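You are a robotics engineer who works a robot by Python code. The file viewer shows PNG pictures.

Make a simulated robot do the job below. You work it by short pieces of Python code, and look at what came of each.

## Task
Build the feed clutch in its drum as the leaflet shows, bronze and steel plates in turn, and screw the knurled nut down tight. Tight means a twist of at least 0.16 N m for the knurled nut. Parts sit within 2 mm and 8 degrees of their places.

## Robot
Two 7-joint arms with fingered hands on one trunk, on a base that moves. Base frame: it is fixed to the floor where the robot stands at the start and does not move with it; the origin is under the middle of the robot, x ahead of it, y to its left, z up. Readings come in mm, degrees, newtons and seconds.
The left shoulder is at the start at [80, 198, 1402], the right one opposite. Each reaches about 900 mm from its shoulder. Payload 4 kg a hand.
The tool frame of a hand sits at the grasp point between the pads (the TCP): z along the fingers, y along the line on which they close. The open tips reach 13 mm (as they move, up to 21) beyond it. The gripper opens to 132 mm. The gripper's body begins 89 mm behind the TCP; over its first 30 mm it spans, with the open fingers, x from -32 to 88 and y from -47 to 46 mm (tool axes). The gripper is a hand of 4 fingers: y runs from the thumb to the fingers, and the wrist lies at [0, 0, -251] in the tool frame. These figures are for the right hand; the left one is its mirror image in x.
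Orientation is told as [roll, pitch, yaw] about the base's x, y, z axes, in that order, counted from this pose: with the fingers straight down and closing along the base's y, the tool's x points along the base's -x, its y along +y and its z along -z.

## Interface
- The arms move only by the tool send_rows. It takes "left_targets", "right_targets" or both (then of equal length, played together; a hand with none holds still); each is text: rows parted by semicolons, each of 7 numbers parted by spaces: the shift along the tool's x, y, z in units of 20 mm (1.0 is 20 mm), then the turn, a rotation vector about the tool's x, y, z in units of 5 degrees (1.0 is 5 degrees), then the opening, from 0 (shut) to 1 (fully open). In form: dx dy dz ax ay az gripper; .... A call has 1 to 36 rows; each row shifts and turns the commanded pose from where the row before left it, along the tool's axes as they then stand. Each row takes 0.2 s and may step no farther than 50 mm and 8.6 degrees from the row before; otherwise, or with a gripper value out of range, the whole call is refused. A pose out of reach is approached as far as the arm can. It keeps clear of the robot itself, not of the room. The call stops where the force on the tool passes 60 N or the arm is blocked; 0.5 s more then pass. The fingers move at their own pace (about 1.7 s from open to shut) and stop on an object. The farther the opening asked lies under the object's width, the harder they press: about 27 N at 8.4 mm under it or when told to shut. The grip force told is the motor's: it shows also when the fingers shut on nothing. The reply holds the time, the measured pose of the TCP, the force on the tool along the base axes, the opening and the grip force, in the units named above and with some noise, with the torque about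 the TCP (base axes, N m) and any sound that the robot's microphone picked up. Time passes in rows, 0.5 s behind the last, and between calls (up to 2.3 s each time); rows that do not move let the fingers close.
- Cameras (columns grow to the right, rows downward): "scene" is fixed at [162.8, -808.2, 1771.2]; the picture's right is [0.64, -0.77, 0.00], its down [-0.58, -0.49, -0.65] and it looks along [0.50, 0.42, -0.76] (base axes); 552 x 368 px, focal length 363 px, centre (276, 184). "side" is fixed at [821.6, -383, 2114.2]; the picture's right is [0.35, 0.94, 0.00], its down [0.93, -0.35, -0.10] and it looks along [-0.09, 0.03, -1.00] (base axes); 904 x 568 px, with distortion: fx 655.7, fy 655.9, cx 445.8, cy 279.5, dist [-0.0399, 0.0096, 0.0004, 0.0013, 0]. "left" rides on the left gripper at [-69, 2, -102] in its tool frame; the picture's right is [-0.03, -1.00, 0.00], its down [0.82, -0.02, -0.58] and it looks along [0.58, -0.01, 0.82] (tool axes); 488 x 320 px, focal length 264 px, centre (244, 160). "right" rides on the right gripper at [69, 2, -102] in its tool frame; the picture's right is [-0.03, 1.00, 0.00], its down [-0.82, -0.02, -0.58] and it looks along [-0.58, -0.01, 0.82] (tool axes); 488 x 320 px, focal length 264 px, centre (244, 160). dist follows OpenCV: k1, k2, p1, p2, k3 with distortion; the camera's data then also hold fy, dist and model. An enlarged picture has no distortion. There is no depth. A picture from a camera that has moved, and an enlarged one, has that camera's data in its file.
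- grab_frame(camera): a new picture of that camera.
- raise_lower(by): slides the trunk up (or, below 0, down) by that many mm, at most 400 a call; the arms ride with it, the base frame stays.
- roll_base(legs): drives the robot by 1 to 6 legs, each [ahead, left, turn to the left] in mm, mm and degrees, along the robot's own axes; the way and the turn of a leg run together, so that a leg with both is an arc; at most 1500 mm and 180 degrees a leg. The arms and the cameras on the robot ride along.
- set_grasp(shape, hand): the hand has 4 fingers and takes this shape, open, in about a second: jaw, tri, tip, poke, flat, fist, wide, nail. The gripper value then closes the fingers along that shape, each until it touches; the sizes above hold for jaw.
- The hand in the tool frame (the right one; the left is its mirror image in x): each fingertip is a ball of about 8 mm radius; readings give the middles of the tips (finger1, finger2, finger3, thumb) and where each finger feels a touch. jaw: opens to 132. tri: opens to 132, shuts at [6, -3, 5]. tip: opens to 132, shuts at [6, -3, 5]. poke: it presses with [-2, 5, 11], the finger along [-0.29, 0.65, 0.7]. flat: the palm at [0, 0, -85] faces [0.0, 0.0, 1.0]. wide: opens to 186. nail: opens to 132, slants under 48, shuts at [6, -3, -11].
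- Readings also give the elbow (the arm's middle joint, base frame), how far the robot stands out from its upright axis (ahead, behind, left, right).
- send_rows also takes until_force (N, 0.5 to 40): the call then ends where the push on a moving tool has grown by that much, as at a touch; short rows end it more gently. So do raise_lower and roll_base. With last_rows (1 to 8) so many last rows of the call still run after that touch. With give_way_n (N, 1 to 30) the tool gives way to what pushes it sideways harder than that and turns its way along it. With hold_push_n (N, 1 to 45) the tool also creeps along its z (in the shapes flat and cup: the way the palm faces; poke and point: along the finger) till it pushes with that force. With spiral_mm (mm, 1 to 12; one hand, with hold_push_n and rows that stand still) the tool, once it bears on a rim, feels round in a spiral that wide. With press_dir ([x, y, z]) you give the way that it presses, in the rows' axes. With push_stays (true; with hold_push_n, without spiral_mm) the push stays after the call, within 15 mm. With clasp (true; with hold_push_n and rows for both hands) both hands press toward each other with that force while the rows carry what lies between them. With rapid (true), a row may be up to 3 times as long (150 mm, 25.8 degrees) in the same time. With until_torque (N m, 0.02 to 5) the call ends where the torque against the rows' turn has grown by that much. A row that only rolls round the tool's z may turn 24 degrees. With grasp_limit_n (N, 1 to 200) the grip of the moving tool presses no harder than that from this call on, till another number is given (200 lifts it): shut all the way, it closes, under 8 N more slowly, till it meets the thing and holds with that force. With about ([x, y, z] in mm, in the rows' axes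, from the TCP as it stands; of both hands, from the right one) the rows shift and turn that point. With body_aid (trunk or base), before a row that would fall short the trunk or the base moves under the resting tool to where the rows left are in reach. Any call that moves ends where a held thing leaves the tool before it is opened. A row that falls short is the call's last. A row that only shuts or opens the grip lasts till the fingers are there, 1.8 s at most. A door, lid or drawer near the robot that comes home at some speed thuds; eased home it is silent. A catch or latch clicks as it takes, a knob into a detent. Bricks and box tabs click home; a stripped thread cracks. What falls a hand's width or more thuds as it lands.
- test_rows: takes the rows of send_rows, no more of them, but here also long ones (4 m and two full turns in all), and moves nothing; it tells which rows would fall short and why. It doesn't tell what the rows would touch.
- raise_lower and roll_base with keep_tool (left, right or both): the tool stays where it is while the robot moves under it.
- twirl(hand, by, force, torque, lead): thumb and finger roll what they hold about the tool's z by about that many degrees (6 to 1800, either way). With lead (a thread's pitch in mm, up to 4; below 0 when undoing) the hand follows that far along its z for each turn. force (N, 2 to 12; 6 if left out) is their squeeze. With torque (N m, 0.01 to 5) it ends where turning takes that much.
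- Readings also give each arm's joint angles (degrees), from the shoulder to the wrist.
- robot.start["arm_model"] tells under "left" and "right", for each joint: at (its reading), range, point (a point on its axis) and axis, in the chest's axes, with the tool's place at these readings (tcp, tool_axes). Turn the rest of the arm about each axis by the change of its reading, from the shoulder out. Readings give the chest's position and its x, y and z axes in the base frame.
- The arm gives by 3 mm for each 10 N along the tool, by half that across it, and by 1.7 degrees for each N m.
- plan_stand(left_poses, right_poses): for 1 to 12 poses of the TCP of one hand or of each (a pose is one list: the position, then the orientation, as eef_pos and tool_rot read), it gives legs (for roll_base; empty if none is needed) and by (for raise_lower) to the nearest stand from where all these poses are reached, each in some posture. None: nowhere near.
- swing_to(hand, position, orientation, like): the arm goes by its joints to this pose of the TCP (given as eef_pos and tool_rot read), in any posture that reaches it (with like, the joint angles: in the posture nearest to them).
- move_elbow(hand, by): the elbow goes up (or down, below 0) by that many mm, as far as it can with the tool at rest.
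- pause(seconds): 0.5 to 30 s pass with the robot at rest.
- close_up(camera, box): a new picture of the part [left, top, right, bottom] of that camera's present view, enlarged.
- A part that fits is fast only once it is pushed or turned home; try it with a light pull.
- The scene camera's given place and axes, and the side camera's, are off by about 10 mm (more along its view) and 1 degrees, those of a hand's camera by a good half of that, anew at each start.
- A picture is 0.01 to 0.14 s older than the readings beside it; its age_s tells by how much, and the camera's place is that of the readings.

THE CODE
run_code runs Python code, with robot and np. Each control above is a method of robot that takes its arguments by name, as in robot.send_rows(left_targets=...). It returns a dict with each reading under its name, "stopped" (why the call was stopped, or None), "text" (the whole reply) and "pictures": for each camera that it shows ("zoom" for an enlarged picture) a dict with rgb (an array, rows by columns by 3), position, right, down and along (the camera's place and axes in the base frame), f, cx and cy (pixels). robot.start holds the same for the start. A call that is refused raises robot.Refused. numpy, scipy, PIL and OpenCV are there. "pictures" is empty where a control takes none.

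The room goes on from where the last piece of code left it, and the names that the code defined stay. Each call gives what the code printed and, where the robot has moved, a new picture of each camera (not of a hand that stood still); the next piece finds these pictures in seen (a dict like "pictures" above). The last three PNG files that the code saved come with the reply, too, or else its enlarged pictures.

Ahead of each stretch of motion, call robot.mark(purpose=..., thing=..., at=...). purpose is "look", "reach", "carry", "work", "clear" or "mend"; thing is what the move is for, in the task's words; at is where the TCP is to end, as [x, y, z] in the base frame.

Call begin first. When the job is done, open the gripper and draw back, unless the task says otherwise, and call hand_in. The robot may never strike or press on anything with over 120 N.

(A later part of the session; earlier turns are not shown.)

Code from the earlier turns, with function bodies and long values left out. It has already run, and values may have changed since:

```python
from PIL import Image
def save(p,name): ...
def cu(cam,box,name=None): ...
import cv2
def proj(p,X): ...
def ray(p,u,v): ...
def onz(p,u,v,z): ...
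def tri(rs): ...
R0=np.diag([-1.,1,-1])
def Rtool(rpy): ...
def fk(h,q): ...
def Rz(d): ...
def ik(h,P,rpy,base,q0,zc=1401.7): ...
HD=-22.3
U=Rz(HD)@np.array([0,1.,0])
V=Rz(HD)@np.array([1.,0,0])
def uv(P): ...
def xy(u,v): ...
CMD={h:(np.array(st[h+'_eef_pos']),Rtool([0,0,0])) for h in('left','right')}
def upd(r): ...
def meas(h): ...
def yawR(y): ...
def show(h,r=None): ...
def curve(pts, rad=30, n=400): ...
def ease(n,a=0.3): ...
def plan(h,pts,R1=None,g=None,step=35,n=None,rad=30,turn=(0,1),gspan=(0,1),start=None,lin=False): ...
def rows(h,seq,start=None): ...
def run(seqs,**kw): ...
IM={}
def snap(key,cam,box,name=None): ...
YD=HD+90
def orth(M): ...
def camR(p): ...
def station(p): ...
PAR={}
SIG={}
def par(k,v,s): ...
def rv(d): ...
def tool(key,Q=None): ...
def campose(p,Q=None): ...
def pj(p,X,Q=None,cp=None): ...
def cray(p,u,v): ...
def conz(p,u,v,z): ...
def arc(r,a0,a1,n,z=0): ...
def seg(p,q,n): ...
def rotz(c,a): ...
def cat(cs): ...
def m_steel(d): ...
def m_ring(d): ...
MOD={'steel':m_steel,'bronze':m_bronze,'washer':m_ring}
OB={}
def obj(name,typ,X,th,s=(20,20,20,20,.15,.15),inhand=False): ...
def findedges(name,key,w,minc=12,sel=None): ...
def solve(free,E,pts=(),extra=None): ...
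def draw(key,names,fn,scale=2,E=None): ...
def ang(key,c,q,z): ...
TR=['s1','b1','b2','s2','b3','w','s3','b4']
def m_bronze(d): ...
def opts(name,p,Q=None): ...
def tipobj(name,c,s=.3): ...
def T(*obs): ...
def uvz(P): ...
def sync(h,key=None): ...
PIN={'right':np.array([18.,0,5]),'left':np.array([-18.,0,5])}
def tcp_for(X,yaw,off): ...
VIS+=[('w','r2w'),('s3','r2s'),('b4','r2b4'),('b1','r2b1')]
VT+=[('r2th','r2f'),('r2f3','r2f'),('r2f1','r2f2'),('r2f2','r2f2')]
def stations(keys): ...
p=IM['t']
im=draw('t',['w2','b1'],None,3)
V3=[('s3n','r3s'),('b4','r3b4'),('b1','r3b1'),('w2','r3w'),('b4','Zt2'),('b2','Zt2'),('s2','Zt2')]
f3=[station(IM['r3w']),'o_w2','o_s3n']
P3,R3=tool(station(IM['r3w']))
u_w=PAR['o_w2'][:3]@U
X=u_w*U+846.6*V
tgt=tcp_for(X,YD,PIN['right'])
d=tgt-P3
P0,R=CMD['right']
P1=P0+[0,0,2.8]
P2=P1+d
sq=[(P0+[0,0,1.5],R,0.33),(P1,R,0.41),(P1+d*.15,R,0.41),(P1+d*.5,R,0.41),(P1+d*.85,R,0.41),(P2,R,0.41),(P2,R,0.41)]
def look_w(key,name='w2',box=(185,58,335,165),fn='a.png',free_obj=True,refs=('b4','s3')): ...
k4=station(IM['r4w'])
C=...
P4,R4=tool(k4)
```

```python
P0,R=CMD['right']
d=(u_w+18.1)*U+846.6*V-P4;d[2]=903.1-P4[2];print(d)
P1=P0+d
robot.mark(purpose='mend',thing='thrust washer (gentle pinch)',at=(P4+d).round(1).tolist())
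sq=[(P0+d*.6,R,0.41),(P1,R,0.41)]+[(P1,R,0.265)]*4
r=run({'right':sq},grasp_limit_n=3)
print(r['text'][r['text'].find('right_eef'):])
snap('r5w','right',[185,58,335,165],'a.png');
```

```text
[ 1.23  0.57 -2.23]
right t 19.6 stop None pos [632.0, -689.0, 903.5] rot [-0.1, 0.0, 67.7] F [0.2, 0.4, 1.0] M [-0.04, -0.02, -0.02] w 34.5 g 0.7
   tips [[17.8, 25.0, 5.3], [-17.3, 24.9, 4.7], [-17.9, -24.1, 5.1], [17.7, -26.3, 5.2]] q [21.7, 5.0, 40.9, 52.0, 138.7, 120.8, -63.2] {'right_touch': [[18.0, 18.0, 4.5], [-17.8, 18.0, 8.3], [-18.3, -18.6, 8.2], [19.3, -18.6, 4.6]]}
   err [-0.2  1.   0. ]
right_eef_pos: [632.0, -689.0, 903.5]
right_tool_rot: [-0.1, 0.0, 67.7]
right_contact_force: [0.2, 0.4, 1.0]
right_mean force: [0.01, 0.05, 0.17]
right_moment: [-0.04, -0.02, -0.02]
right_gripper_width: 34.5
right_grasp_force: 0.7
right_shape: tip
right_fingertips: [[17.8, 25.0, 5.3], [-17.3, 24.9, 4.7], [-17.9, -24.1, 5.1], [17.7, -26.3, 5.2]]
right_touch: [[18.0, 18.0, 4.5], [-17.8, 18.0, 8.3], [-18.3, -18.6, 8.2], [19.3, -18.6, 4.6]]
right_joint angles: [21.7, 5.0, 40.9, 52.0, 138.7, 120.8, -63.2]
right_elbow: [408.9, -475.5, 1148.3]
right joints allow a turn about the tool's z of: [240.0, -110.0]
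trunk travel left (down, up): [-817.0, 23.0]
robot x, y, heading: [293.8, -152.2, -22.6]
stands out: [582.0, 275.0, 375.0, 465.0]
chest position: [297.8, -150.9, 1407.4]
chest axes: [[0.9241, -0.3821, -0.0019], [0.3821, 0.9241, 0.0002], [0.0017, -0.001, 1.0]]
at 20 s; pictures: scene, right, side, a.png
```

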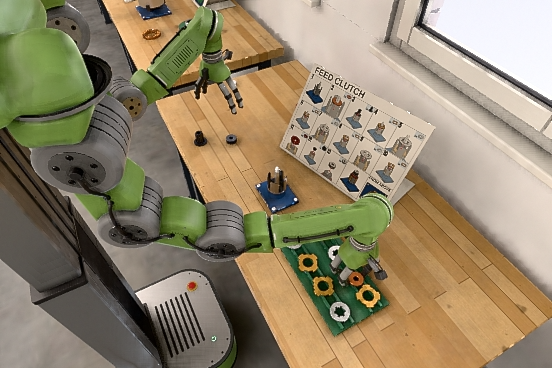

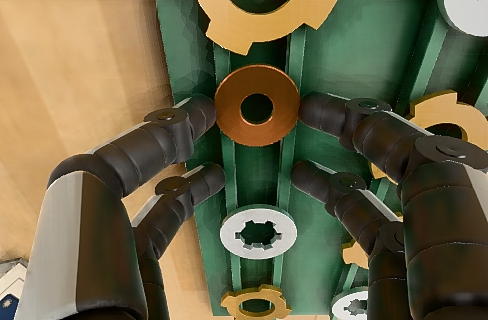

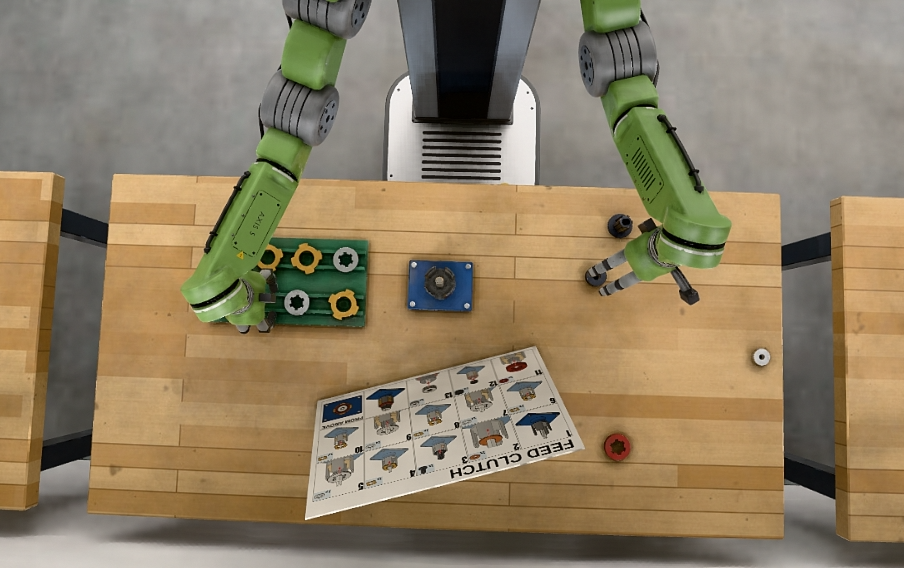

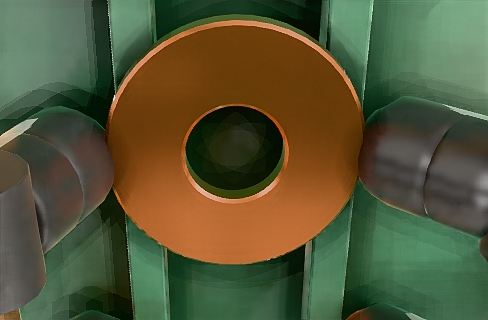

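```python
def fit_held(name,typ,key,init,th=0,ws=(2,1,.6),s=(3,3,3,10,6,6),fn=None):
    # pose in the level frame that rides with the tool (x,z negated tool axes)
    if name not in OB: obj(name,typ,R0@np.array(init,float),th,s,True)
    campose(IM[key])
    for w in ws:
        E=[findedges(name,key,w)];C=solve(['o_'+name],E)
    d=PAR['o_'+name];print(name,'in tool',(R0@d[:3]).round(2),'yaw',round(d[3],2),'tilt',d[4:].round(1),'+-',C['o_'+name],'n',len(E[0]['idx']))
    if fn: draw(key,[name],fn)
    return R0@d[:3]
fit_held('w5','washer','r5w',[18,0,6],s=(3,3,3,.1,1,1))
P0,R=CMD['right']
robot.mark(purpose='carry',thing='thrust washer',at=(P0+[0,0,30]).round(1).tolist())
sq=[(P0,R,0.23)]*3+[(P0+[0,0,z],R,0.23) for z in(2,7,15,24,30)]
r=run({'right':sq},grasp_limit_n=5)
snap('r6w','right',[185,58,335,165]);fit_held('w6','washer','r6w',[18,0,6],s=(3,3,3,.1,6,6),fn='a.png');
```

```text
w5 in tool [18.28 -0.38  6.53] yaw -0.0 tilt [-0.1  0. ] +- [0.22 0.08 0.51 0.1  0.75 0.77] n 86
right t 21.7 stop None pos [633.8, -691.4, 932.9] rot [-0.1, 0.1, 67.8] F [-0.4, 0.8, -0.7] M [0.01, 0.02, -0.01] w 31.7 g 3.0
   tips [[17.7, 24.2, 5.1], [-18.3, 18.1, 3.6], [-17.6, -18.5, 3.4], [18.2, -24.6, 5.2]] q [21.6, 3.8, 45.6, 52.4, 135.0, 126.9, -66.8] {'right_touch': [[17.9, 18.5, 5.2], None, None, [19.0, -19.0, 4.6]]}
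   err [ 1.6 -1.4 -0.6]
w6 in tool [17.23 -0.29  8.57] yaw -0.0 tilt [-0.3 -2.2] +- [0.26 0.09 0.69 0.1  1.29 1.37] n 88
at 22 s; pictures: scene, right, side, a.png
```

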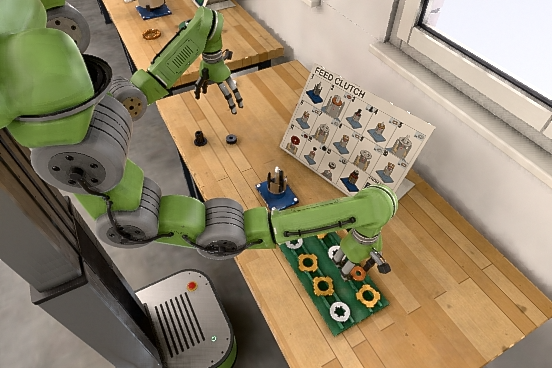

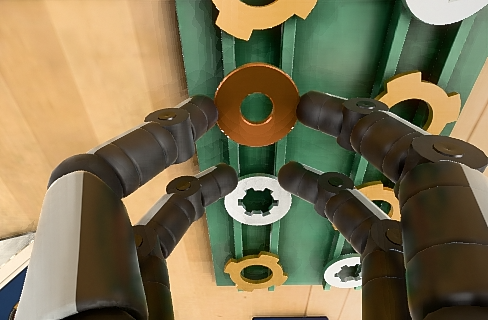

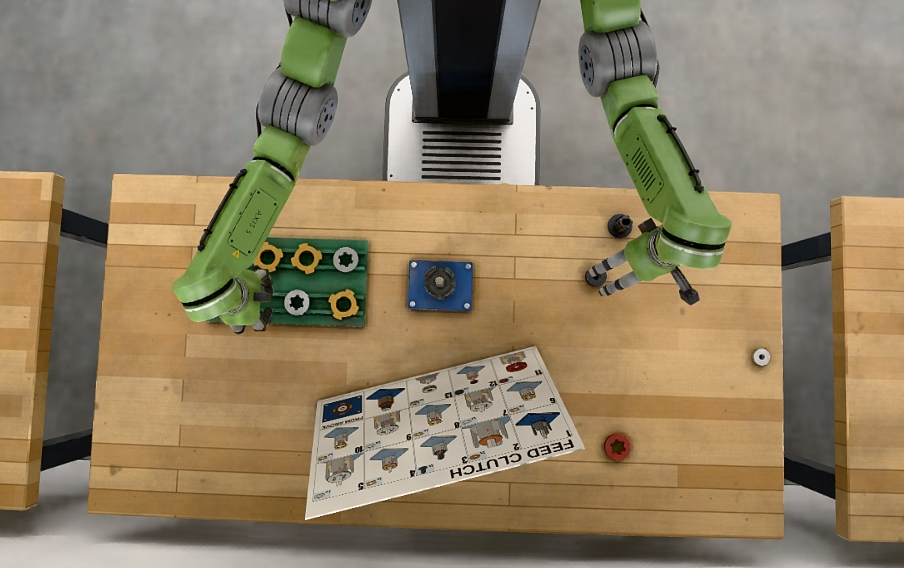

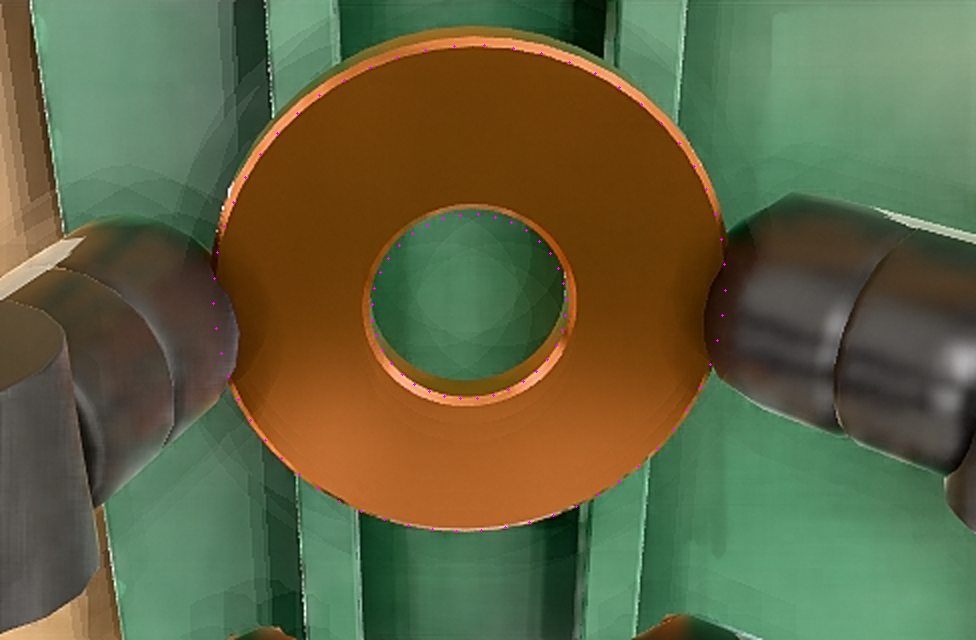

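```python
top,e=T(('sd1',442,281),('sc1',271,71));print('shaft top',top,e,uvz(top))
B=[T(('Zdrum',238,119),('Sdrum',254,309),('r1d',390,236)),T(('Zdrum',226,440),('Sdrum',386,253),('r1d',147,239)),T(('Zdrum',681,133),('Sdrum',161,167))]
for b in B: print(b,uvz(b[0]))
bb=[conz(IM['Zdrum'],u,v,892.3) for u,v in[(238,119),(681,133),(671,455),(226,440)]];print(np.mean(bb,0),[uvz(b) for b in bb])
cx,cy=np.mean(bb,0)[:2]
def m_circ(d): return arc(d[0],0,360,72)
def ov(key,circles,fn,scale=2,c=None):
    p=IM[key];im=cv2.resize(np.asarray(p['rgb']).astype(np.uint8),None,fx=scale,fy=scale,interpolation=cv2.INTER_CUBIC)
    cols=[(255,0,255),(0,255,255),(255,255,0),(0,255,0),(255,0,0),(0,120,255),(255,255,255)]
    for i,(r_,z) in enumerate(circles):
        for u in pj(p,arc(r_,0,360,90,z)[0]+[c[0],c[1],0]): cv2.circle(im,(int(u[0]*scale),int(u[1]*scale)),1,cols[i%7],-1)
    Image.fromarray(im).save(fn)
cs=[(4,1002),(7,986),(27.5,963),(27.5,922),(24.5,922)]
ov('sd1',cs,'a.png',1,(cx,cy));ov('sc1',cs,'b.png',3,(cx,cy))
```

```text
shaft top [ 719.3 -368.6 1002.5] [0.3 0.3] [ -68.1  805.4 1002.5]
(array([ 665.8, -401.5,  892.3]), array([0.2, 0.3, 0.2])) [-118.8  768.4  892.3]
(array([ 733.8, -429.7,  892.3]), array([0.1, 0.3, 0.2])) [-119.1  842.   892.3]
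(array([ 704.5, -307.7,  893.1]), array([0.1, 0.1])) [-17.4 768.6 893.1]
[ 719.16 -368.83  892.3 ] [array([-119.1,  768.2,  892.3]), array([-17.4, 768.6, 892.3]), array([-17.7, 842.5, 892.3]), array([-119.3,  842. ,  892.3])]
at 22 s; pictures: a.png, b.png
```

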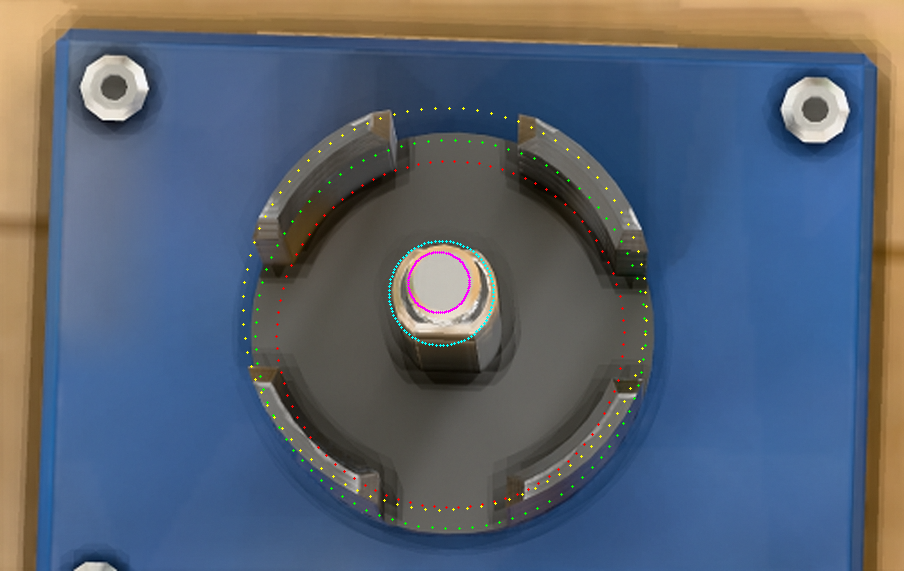

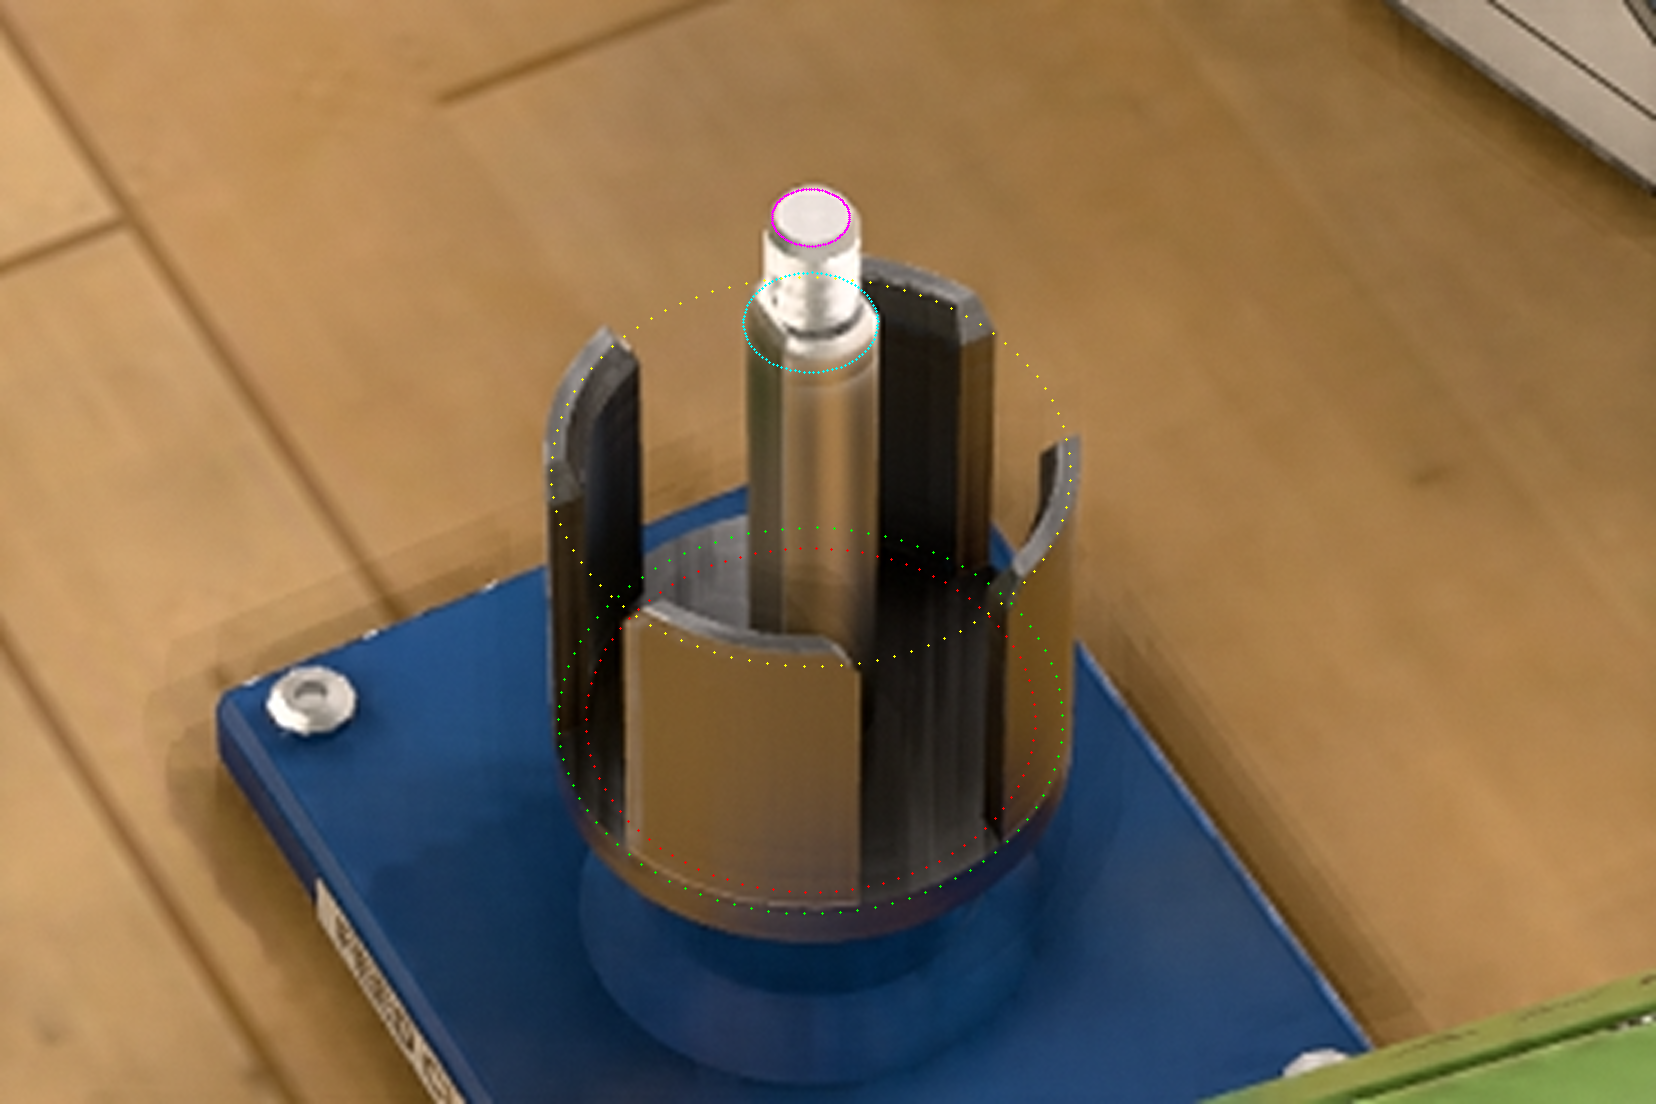

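```python
DR=np.array([719.3,-368.6,0])
off=np.array([17.8,-0.3,0])
P=tcp_for(DR+[0,0,1022],YD,off)
sq=plan('right',[P-150*U+[0,0,0],P],yawR(YD),rad=110,step=30)
t=robot.test_rows(right_targets=rows('right',sq))['text'];print(t)
robot.mark(purpose='carry',thing='thrust washer',at=P.round(1).tolist())
if 'fall short' not in t:
    r=run({'right':sq})
    snap('r7w','right',[185,40,335,165],'a.png');snap('r7d','right',[130,0,380,165],'b.png')
```

```text
every row is in reach
right fingertips at the last pose, as now bent (base frame): [[696.0, -360.0, 1017.0], [715.0, -329.0, 1018.0], [749.0, -343.0, 1018.0], [741.0, -379.0, 1017.0]]
right t 26.4 stop None pos [726.4, -351.3, 1023.1] rot [-0.1, 0.1, 67.7] F [0.7, -1.1, -0.4] M [0.02, -0.07, -0.01] w 31.6 g 3.2
   tips [[17.8, 24.5, 5.0], [-18.1, 18.5, 3.9], [-17.9, -19.6, 4.0], [18.2, -24.6, 5.2]] q [-24.1, -7.4, 62.8, 59.4, 115.4, 153.1, -40.6] {'right_touch': [[18.8, 18.3, 3.7], None, None, [18.6, -18.6, 5.2]]}
   err [0.6 0.7 1.1]
at 26 s; pictures: scene, right, side, a.png, b.png
```

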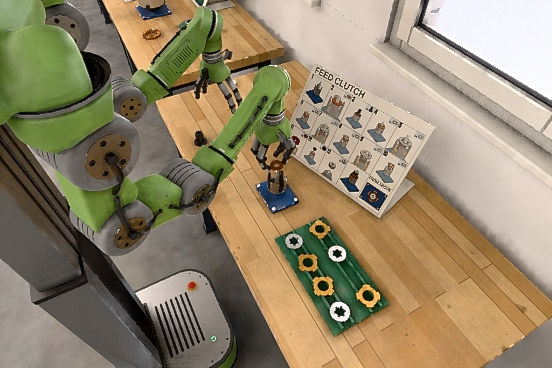

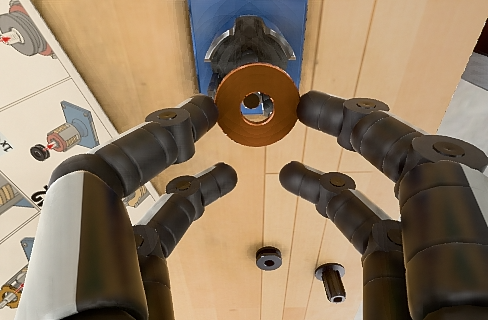

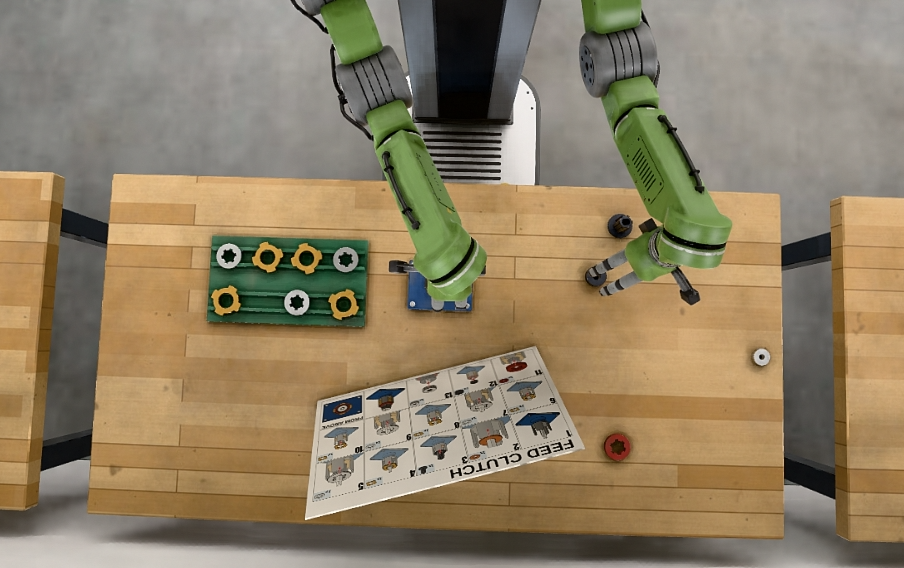

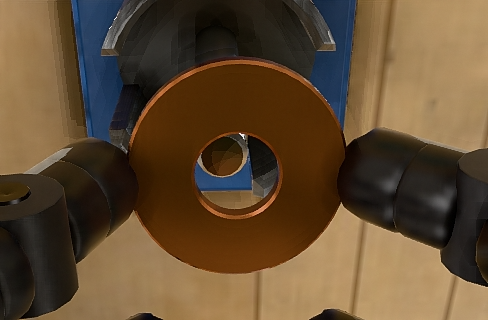

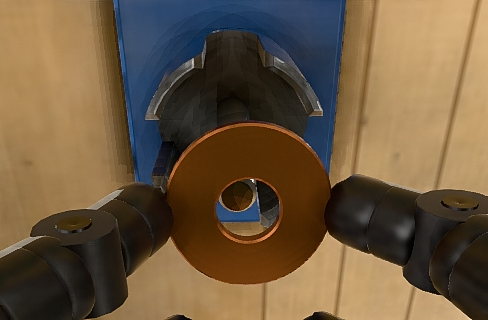

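```python
_opts2=opts
def opts(name,p,Q=None):
    Q=Q or PAR;o=OB[name]
    if o['t'] not in SIL: return _opts2(name,p,Q)
    d=Q['o_'+name];R=rv([d[4],d[5],0])@Rz(d[3]);c=d[:3]
    if o['in']:
        P,Rt=tool(o.get('stn') or station(p),Q);M=Rt@R0;R=M@R;c=M@c+P
    cam=R.T@(campose(p,Q)[0]-c)
    key=(name,id(p))
    if key not in AZ: AZ[key]=np.degrees(np.arctan2(cam[1],cam[0]))
    X,T_=SIL[o['t']](Q['d_'+o['t']],AZ[key])
    return X@R.T+c,T_@R.T
AZ={}
def s_ring(d,az):
    R,r,b,t=d
    return cat([arc(R,az+100,az+260,24,-b),arc(R-b,az-70,az+70,20,0),arc(R,az-70,az+70,20,-b),arc(r,az-80,az+80,18,-b),arc(r,az+110,az+250,16,-(t-b)),arc(r+b,az+110,az+250,16,0)])
SIL={'sw':s_ring};par('d_sw',[18.95,7.1,.6,4],[.1,.15,.15,.2])
# learn the washer's profile from the views where it lay on the rails
obj('wA','sw',PAR['o_w'][:3]+[0,0,.3],0,(1,1,.3,.01,.1,.1));obj('wB','sw',PAR['o_w2'][:3]+[0,0,.3],0,(1,1,.3,.01,.1,.1))
for w in(.35,.3,.3):
    E=[findedges(a,b,w) for a,b in[('wA','r1w'),('wA','r2w'),('wB','r3w'),('wB','r4w')]];C=solve(['o_wA','o_wB','d_sw'],E)
print(PAR['d_sw'],C['d_sw'],PAR['o_wA'],PAR['o_wB'])
snap('r7h','right',[215,65,300,150]);snap('r7w','right',[195,55,325,155]);snap('s7','scene',[250,140,305,200]);campose(IM['r7w']);k7=station(IM['r7w'])
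for nm,key in[('w5s','r5w'),('w6s','r6w'),('w7s','r7w')]:
    fit_held(nm+'0','washer',key,[18,0,7],s=(3,3,3,.1,3,3))
    fit_held(nm,'sw',key,R0@PAR['o_'+nm+'0'][:3]-[-.2,0,.5],ws=(.5,.35,.3,.3),s=(3,3,3,.01,6,6))
draw('r7w',['w7s'],'a.png')
cs=[(4,1002.3),(6.85,986),(28.3,966),(28.3,924.3)]
ov('r7w',cs,'b.png',2,DR)
OB['w7s']['stn']=k7
draw('s7',['w7s'],'c.png',3);
```

```text
[18.97  7.22  0.56  3.97] [0.04 0.04 0.05 0.15] [ 633.39 -685.96  897.49    0.     -0.      0.  ] [ 619.53 -704.99  897.52   -0.     -0.     -0.  ]
w5s0 in tool [18.28 -0.37  6.55] yaw -0.0 tilt [-0.3 -0. ] +- [0.25 0.09 0.62 0.1  1.07 1.12] n 85
w5s in tool [18.36 -0.36  5.83] yaw -0.0 tilt [-0.2  0. ] +- [0.23 0.08 0.62 0.01 0.93 1.1 ] n 110
w6s0 in tool [17.23 -0.28  8.57] yaw 0.0 tilt [-0. -2.] +- [0.25 0.09 0.66 0.1  1.2  1.28] n 88
w6s in tool [17.19 -0.28  8.19] yaw -0.0 tilt [-0.3 -1.8] +- [0.28 0.11 0.77 0.01 1.32 1.48] n 79
w7s0 in tool [18.6  -0.23  6.6 ] yaw 0.0 tilt [-0.5 -2.8] +- [0.26 0.1  0.65 0.1  1.22 1.31] n 75
w7s in tool [18.58 -0.22  6.18] yaw -0.0 tilt [-0.5 -3.4] +- [0.23 0.08 0.62 0.01 1.11 1.26] n 108
at 26 s; pictures: a.png, b.png, c.png
```

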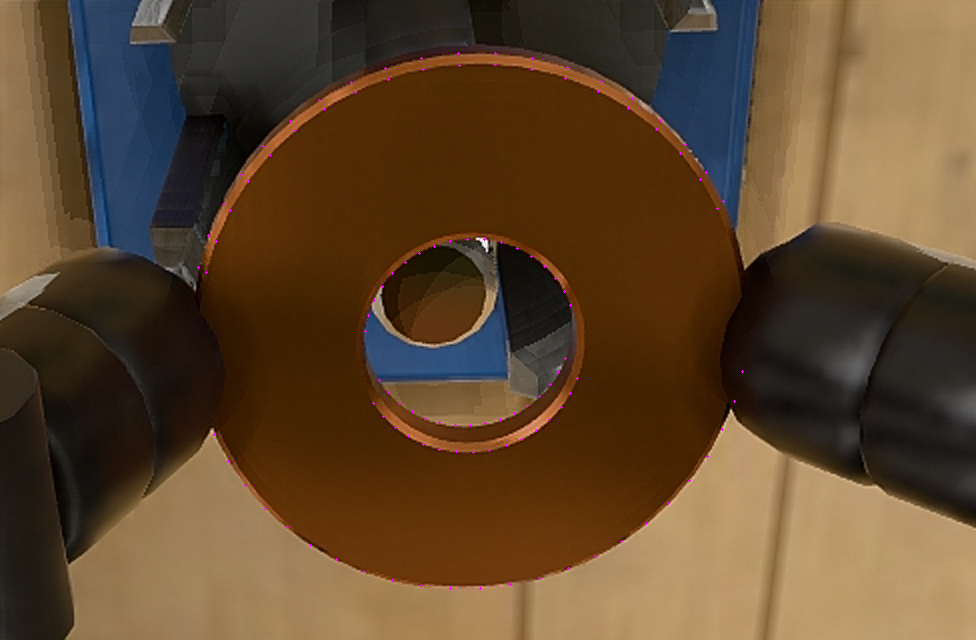

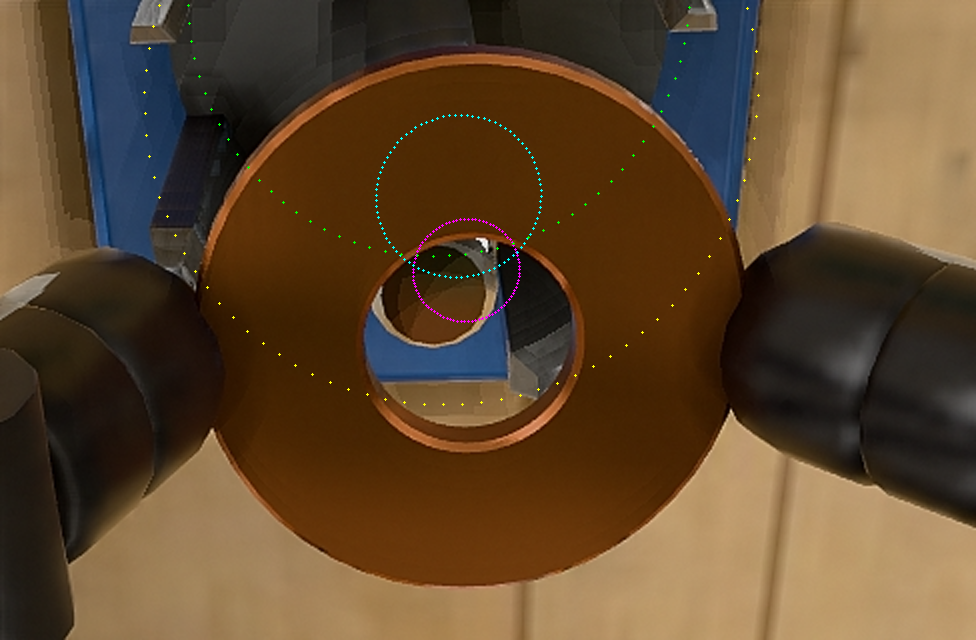

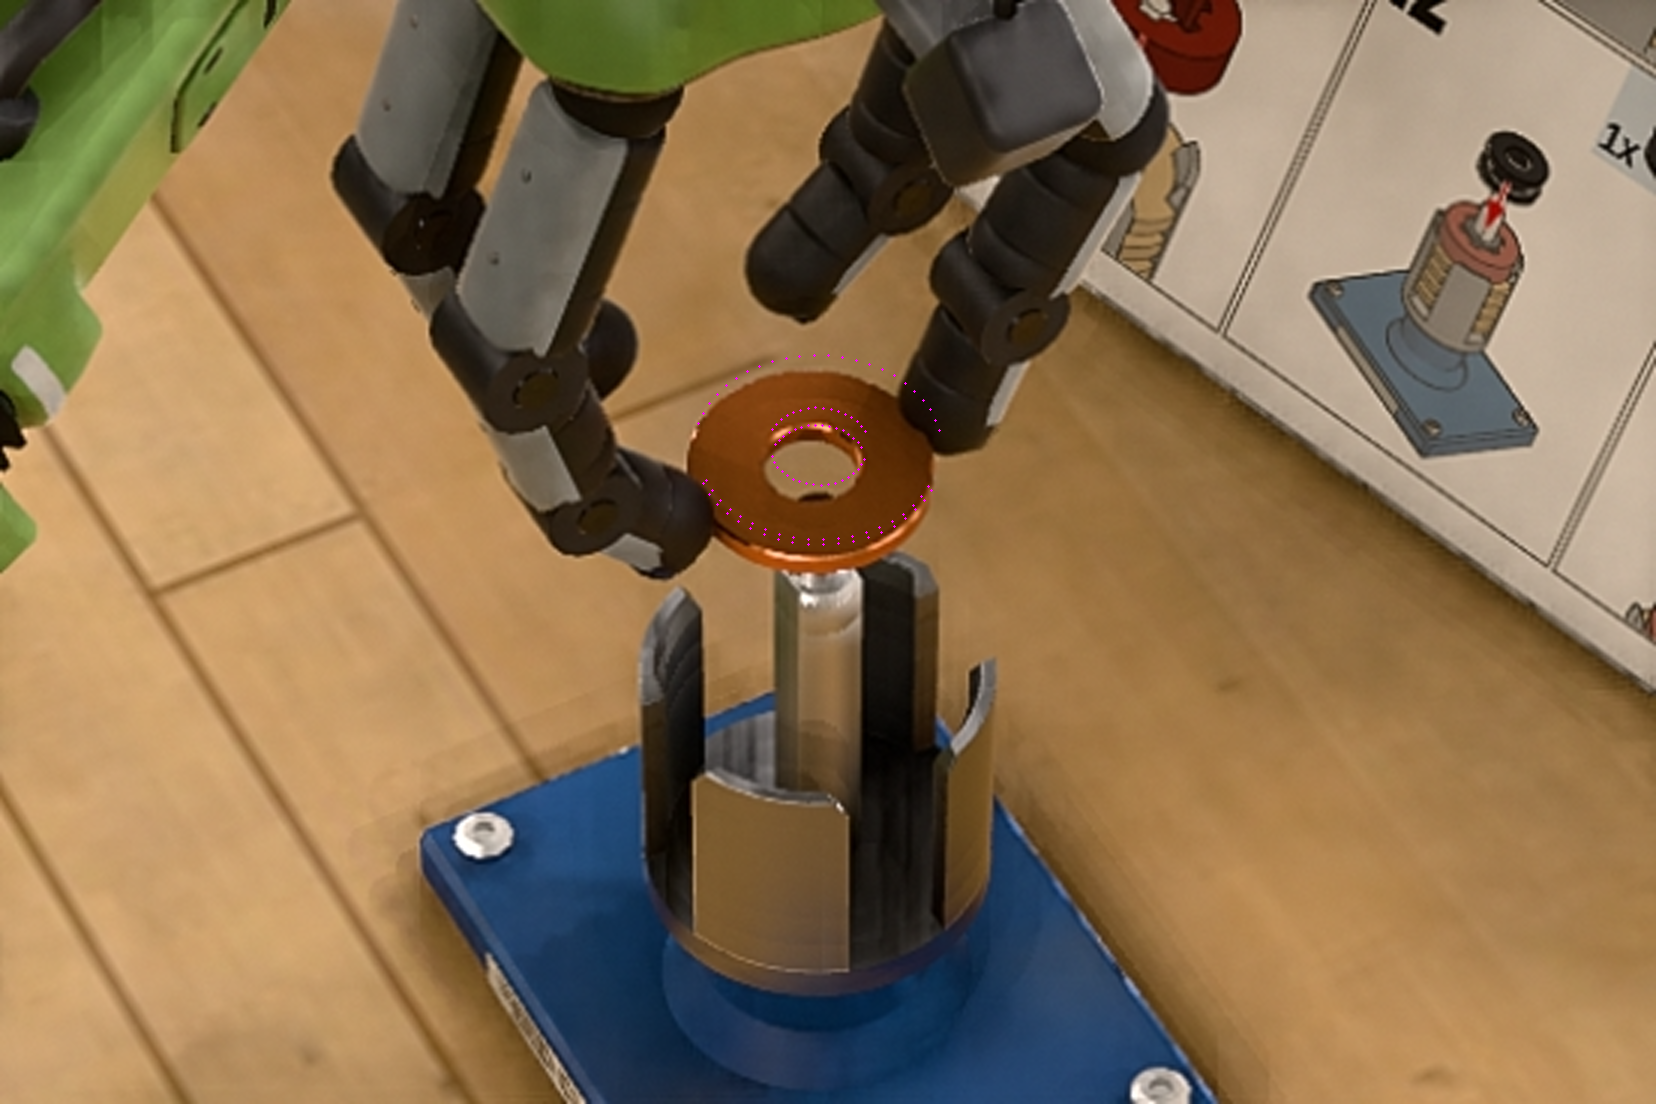

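```python
def m_drum(d):
    Ro,zw,zf,rt,zt,sw=d   # z relative to the floor
    cs=[arc(rt,0,360,30,zt)]
    for k in range(4):
        cs+=[rotz(c,90*k) for c in [arc(Ro,27,63,10,zw),arc(Ro,-16,16,8,0)]]
    return cat(cs)
MOD['drum']=m_drum;par('d_drum',[28.3,41.7,0,4.0,78,9.2],[.5,1,.01,.3,1,.5])
obj('drum','drum',[719.3,-368.6,924.3],HD-.2,(5,5,3,.3,.05,.05))
for k in list(SIG):
    if isinstance(k,tuple): SIG[k]=np.array([.8,.8,.8,.06,.06,.06])
snap('r7d','right',[180,0,330,100]);snap('r7hub','right',[240,235,360,315],'c.png')
pt=[(lambda Q:Q['o_drum'][:3]+[0,0,Q['d_drum'][4]],['o_drum','d_drum'],'r7w',(217,147),1)]
solve([k7],[],pt)
def wp(Q,nm='w7s'):
    P,Rt=tool(k7,Q);return P+Rt@R0@Q['o_'+nm][:3]
def bolt(i):
    s=[(-1,-1),(-1,1),(1,1),(1,-1)][i]
    return lambda Q:Q['o_drum'][:3]+Rz(Q['o_drum'][3])@np.array([s[0]*Q['bolt'][0],s[1]*Q['bolt'][1],Q['bolt'][2]])
par('bolt',[36.9,50.8,-32],[1,1,1.5]);SIG['o_drum'][3]=2
BP=[(bolt(i),['o_drum','bolt'],k,u,s) for i,k,u,s in[(0,'Zdrum',(238.5,119.5),1),(1,'Zdrum',(681,133),1),(2,'Zdrum',(671.5,455),1),(3,'Zdrum',(226.5,440),1),(0,'sd1',(114,88),1),(1,'sd1',(815,110),1),(0,'r1d',(390.5,237),1),(3,'r1d',(148,240.5),1),(1,'sc1',(103.5,231),1.5),(1,'s7',(161,276.5),1.5),(3,'s7',(387,361),1.5),(0,'Sdrum',(254,308),1.5)]]
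pt+=[(wp,['o_w7s',k7],'s7',(271,153),1.5)]
VD=[('drum','sd1'),('drum','sc1'),('drum','Zdrum'),('drum','r7h'),('drum','r7d'),('drum','s7')]
VIS=[(a if a!='w' else 'wA',b) for a,b in VIS if not(a=='w' and b[0]!='r')]
obj('s3o','steel',[654.34,-630.43,897.4],-26.49);VIS=[(a if a!='s3' else 's3o',b) for a,b in VIS]
TR2=['s1','b1','b2','s2','b3','s3o','b4']
level=[(['o_'+k for k in TR2+['wA']],lambda Q:np.array([Q['o_'+k][2]-Q['o_s1'][2] for k in TR2+['wA']])/.15)]
frG=['he_right','c_side','c_scene','d_steel','d_bronze','d_tip','d_drum','o_drum','bolt','o_w7s','o_wA']+['o_'+k for k in TR2]+['o_'+a for a,b in VT]+stations([b for a,b in VIS+VD])
E0=[findedges(a,b,.7 if a!='wA' else .3) for a,b in VIS+VT]
E1=[findedges('w7s','r7w',.3)]
C=solve(frG,E0+E1,BP+pt,level)
for w in(.9,.5):
    E1=[findedges(a,b,w) for a,b in VD]+[findedges('w7s',b,w*.6) for b in('r7w','s7')]
    C=solve(frG,E0+E1,BP,level)
for k in frG:
    if 'o_r' not in k: print(k,PAR[k],C[k])
print('washer-drum',uvz(wp(PAR)-PAR['o_drum'][:3]),wp(PAR)-PAR['o_drum'][:3])
Image.fromarray(np.hstack([draw('r7h',['drum','w7s'],None),draw('r7d',['drum','w7s'],None)])).save('a.png');draw('s7',['drum','w7s'],'b.png',3);draw('sd1',['drum'],'c.png',1);
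```

```text
he_right [-3.16 -6.53  1.41  0.68 -0.07  0.34] [0.24 0.18 0.37 0.05 0.07 0.07]
c_side [ 5.05 -4.83 -0.11 -0.11 -0.39  0.41] [1.37 1.26 1.47 0.06 0.06 0.08]
c_scene [ 10.97  -4.46 -10.57  -0.15   0.33   0.44] [1.88 1.98 1.81 0.12 0.12 0.07]
d_steel [23.52 11.41 14.35  3.11] [0.04 0.05 0.05 0.03]
d_bronze [23.71 14.72 28.9   8.44] [0.04 0.03 0.05 0.03]
d_tip [7.83] [0.09]
d_drum [28.45 41.92  0.    3.93 78.44  9.2 ] [0.05 0.26 0.01 0.04 0.3  0.5 ]
o_drum [ 721.7  -368.55  923.78  -22.83    0.      0.01] [0.35 0.27 0.41 0.11 0.05 0.04]
bolt [ 36.94  50.95 -31.12] [0.09 0.1  0.34]
o_w7s [-18.51  -0.09  -6.36   0.    -0.29  -3.2 ] [0.27 0.14 0.53 0.01 0.76 0.64]
o_wA [ 633.68 -686.09  897.48   -0.      0.01   -0.01] [0.43 0.39 0.27 0.01 0.1  0.1 ]
o_s1 [ 527.49 -721.66  897.39 -100.79    0.02   -0.01] [0.49 0.47 0.29 0.33 0.14 0.14]
o_b1 [ 556.21 -653.48  897.37   -3.8     0.01   -0.03] [0.41 0.4  0.29 0.15 0.12 0.12]
o_b2 [ 584.88 -585.29  897.41   -5.86    0.01   -0.  ] [0.35 0.34 0.3  0.19 0.14 0.13]
o_s2 [ 613.59 -517.1   897.41  -12.77    0.01    0.01] [0.31 0.3  0.3  0.27 0.12 0.12]
o_b3 [ 604.94 -754.25  897.36  -49.84    0.02    0.01] [0.51 0.46 0.3  0.2  0.13 0.13]
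o_s3o [ 655.05 -630.51  897.34  -26.83   -0.02   -0.  ] [0.38 0.35 0.29 0.23 0.12 0.12]
o_b4 [ 691.02 -549.67  897.38  -47.85    0.03    0.  ] [0.33 0.3  0.29 0.15 0.09 0.1 ]
('right', np.float64(386.1), np.float64(-555.8), np.float64(1088.1)) [ 0.34  1.61 -0.59  0.01  0.01  0.02] [0.44 0.47 0.34 0.05 0.05 0.04]
('right', np.float64(613.4), np.float64(-732.0), np.float64(1003.6)) [ 0.03 -0.31  0.82  0.    0.01 -0.01] [0.39 0.37 0.34 0.05 0.05 0.04]
('right', np.float64(698.3), np.float64(-414.9), np.float64(1124.9)) [-0.42 -0.67 -0.37 -0.   -0.   -0.  ] [0.35 0.27 0.46 0.06 0.05 0.06]
('right', np.float64(602.6), np.float64(-734.2), np.float64(1063.4)) [ 0.7  -0.61  0.77  0.01 -0.01 -0.01] [0.4  0.38 0.33 0.05 0.05 0.04]
washer-drum [-1.9 -2.2 92.5] [-2.73 -0.98 92.45]
at 26 s; pictures: a.png, b.png, c.png
```

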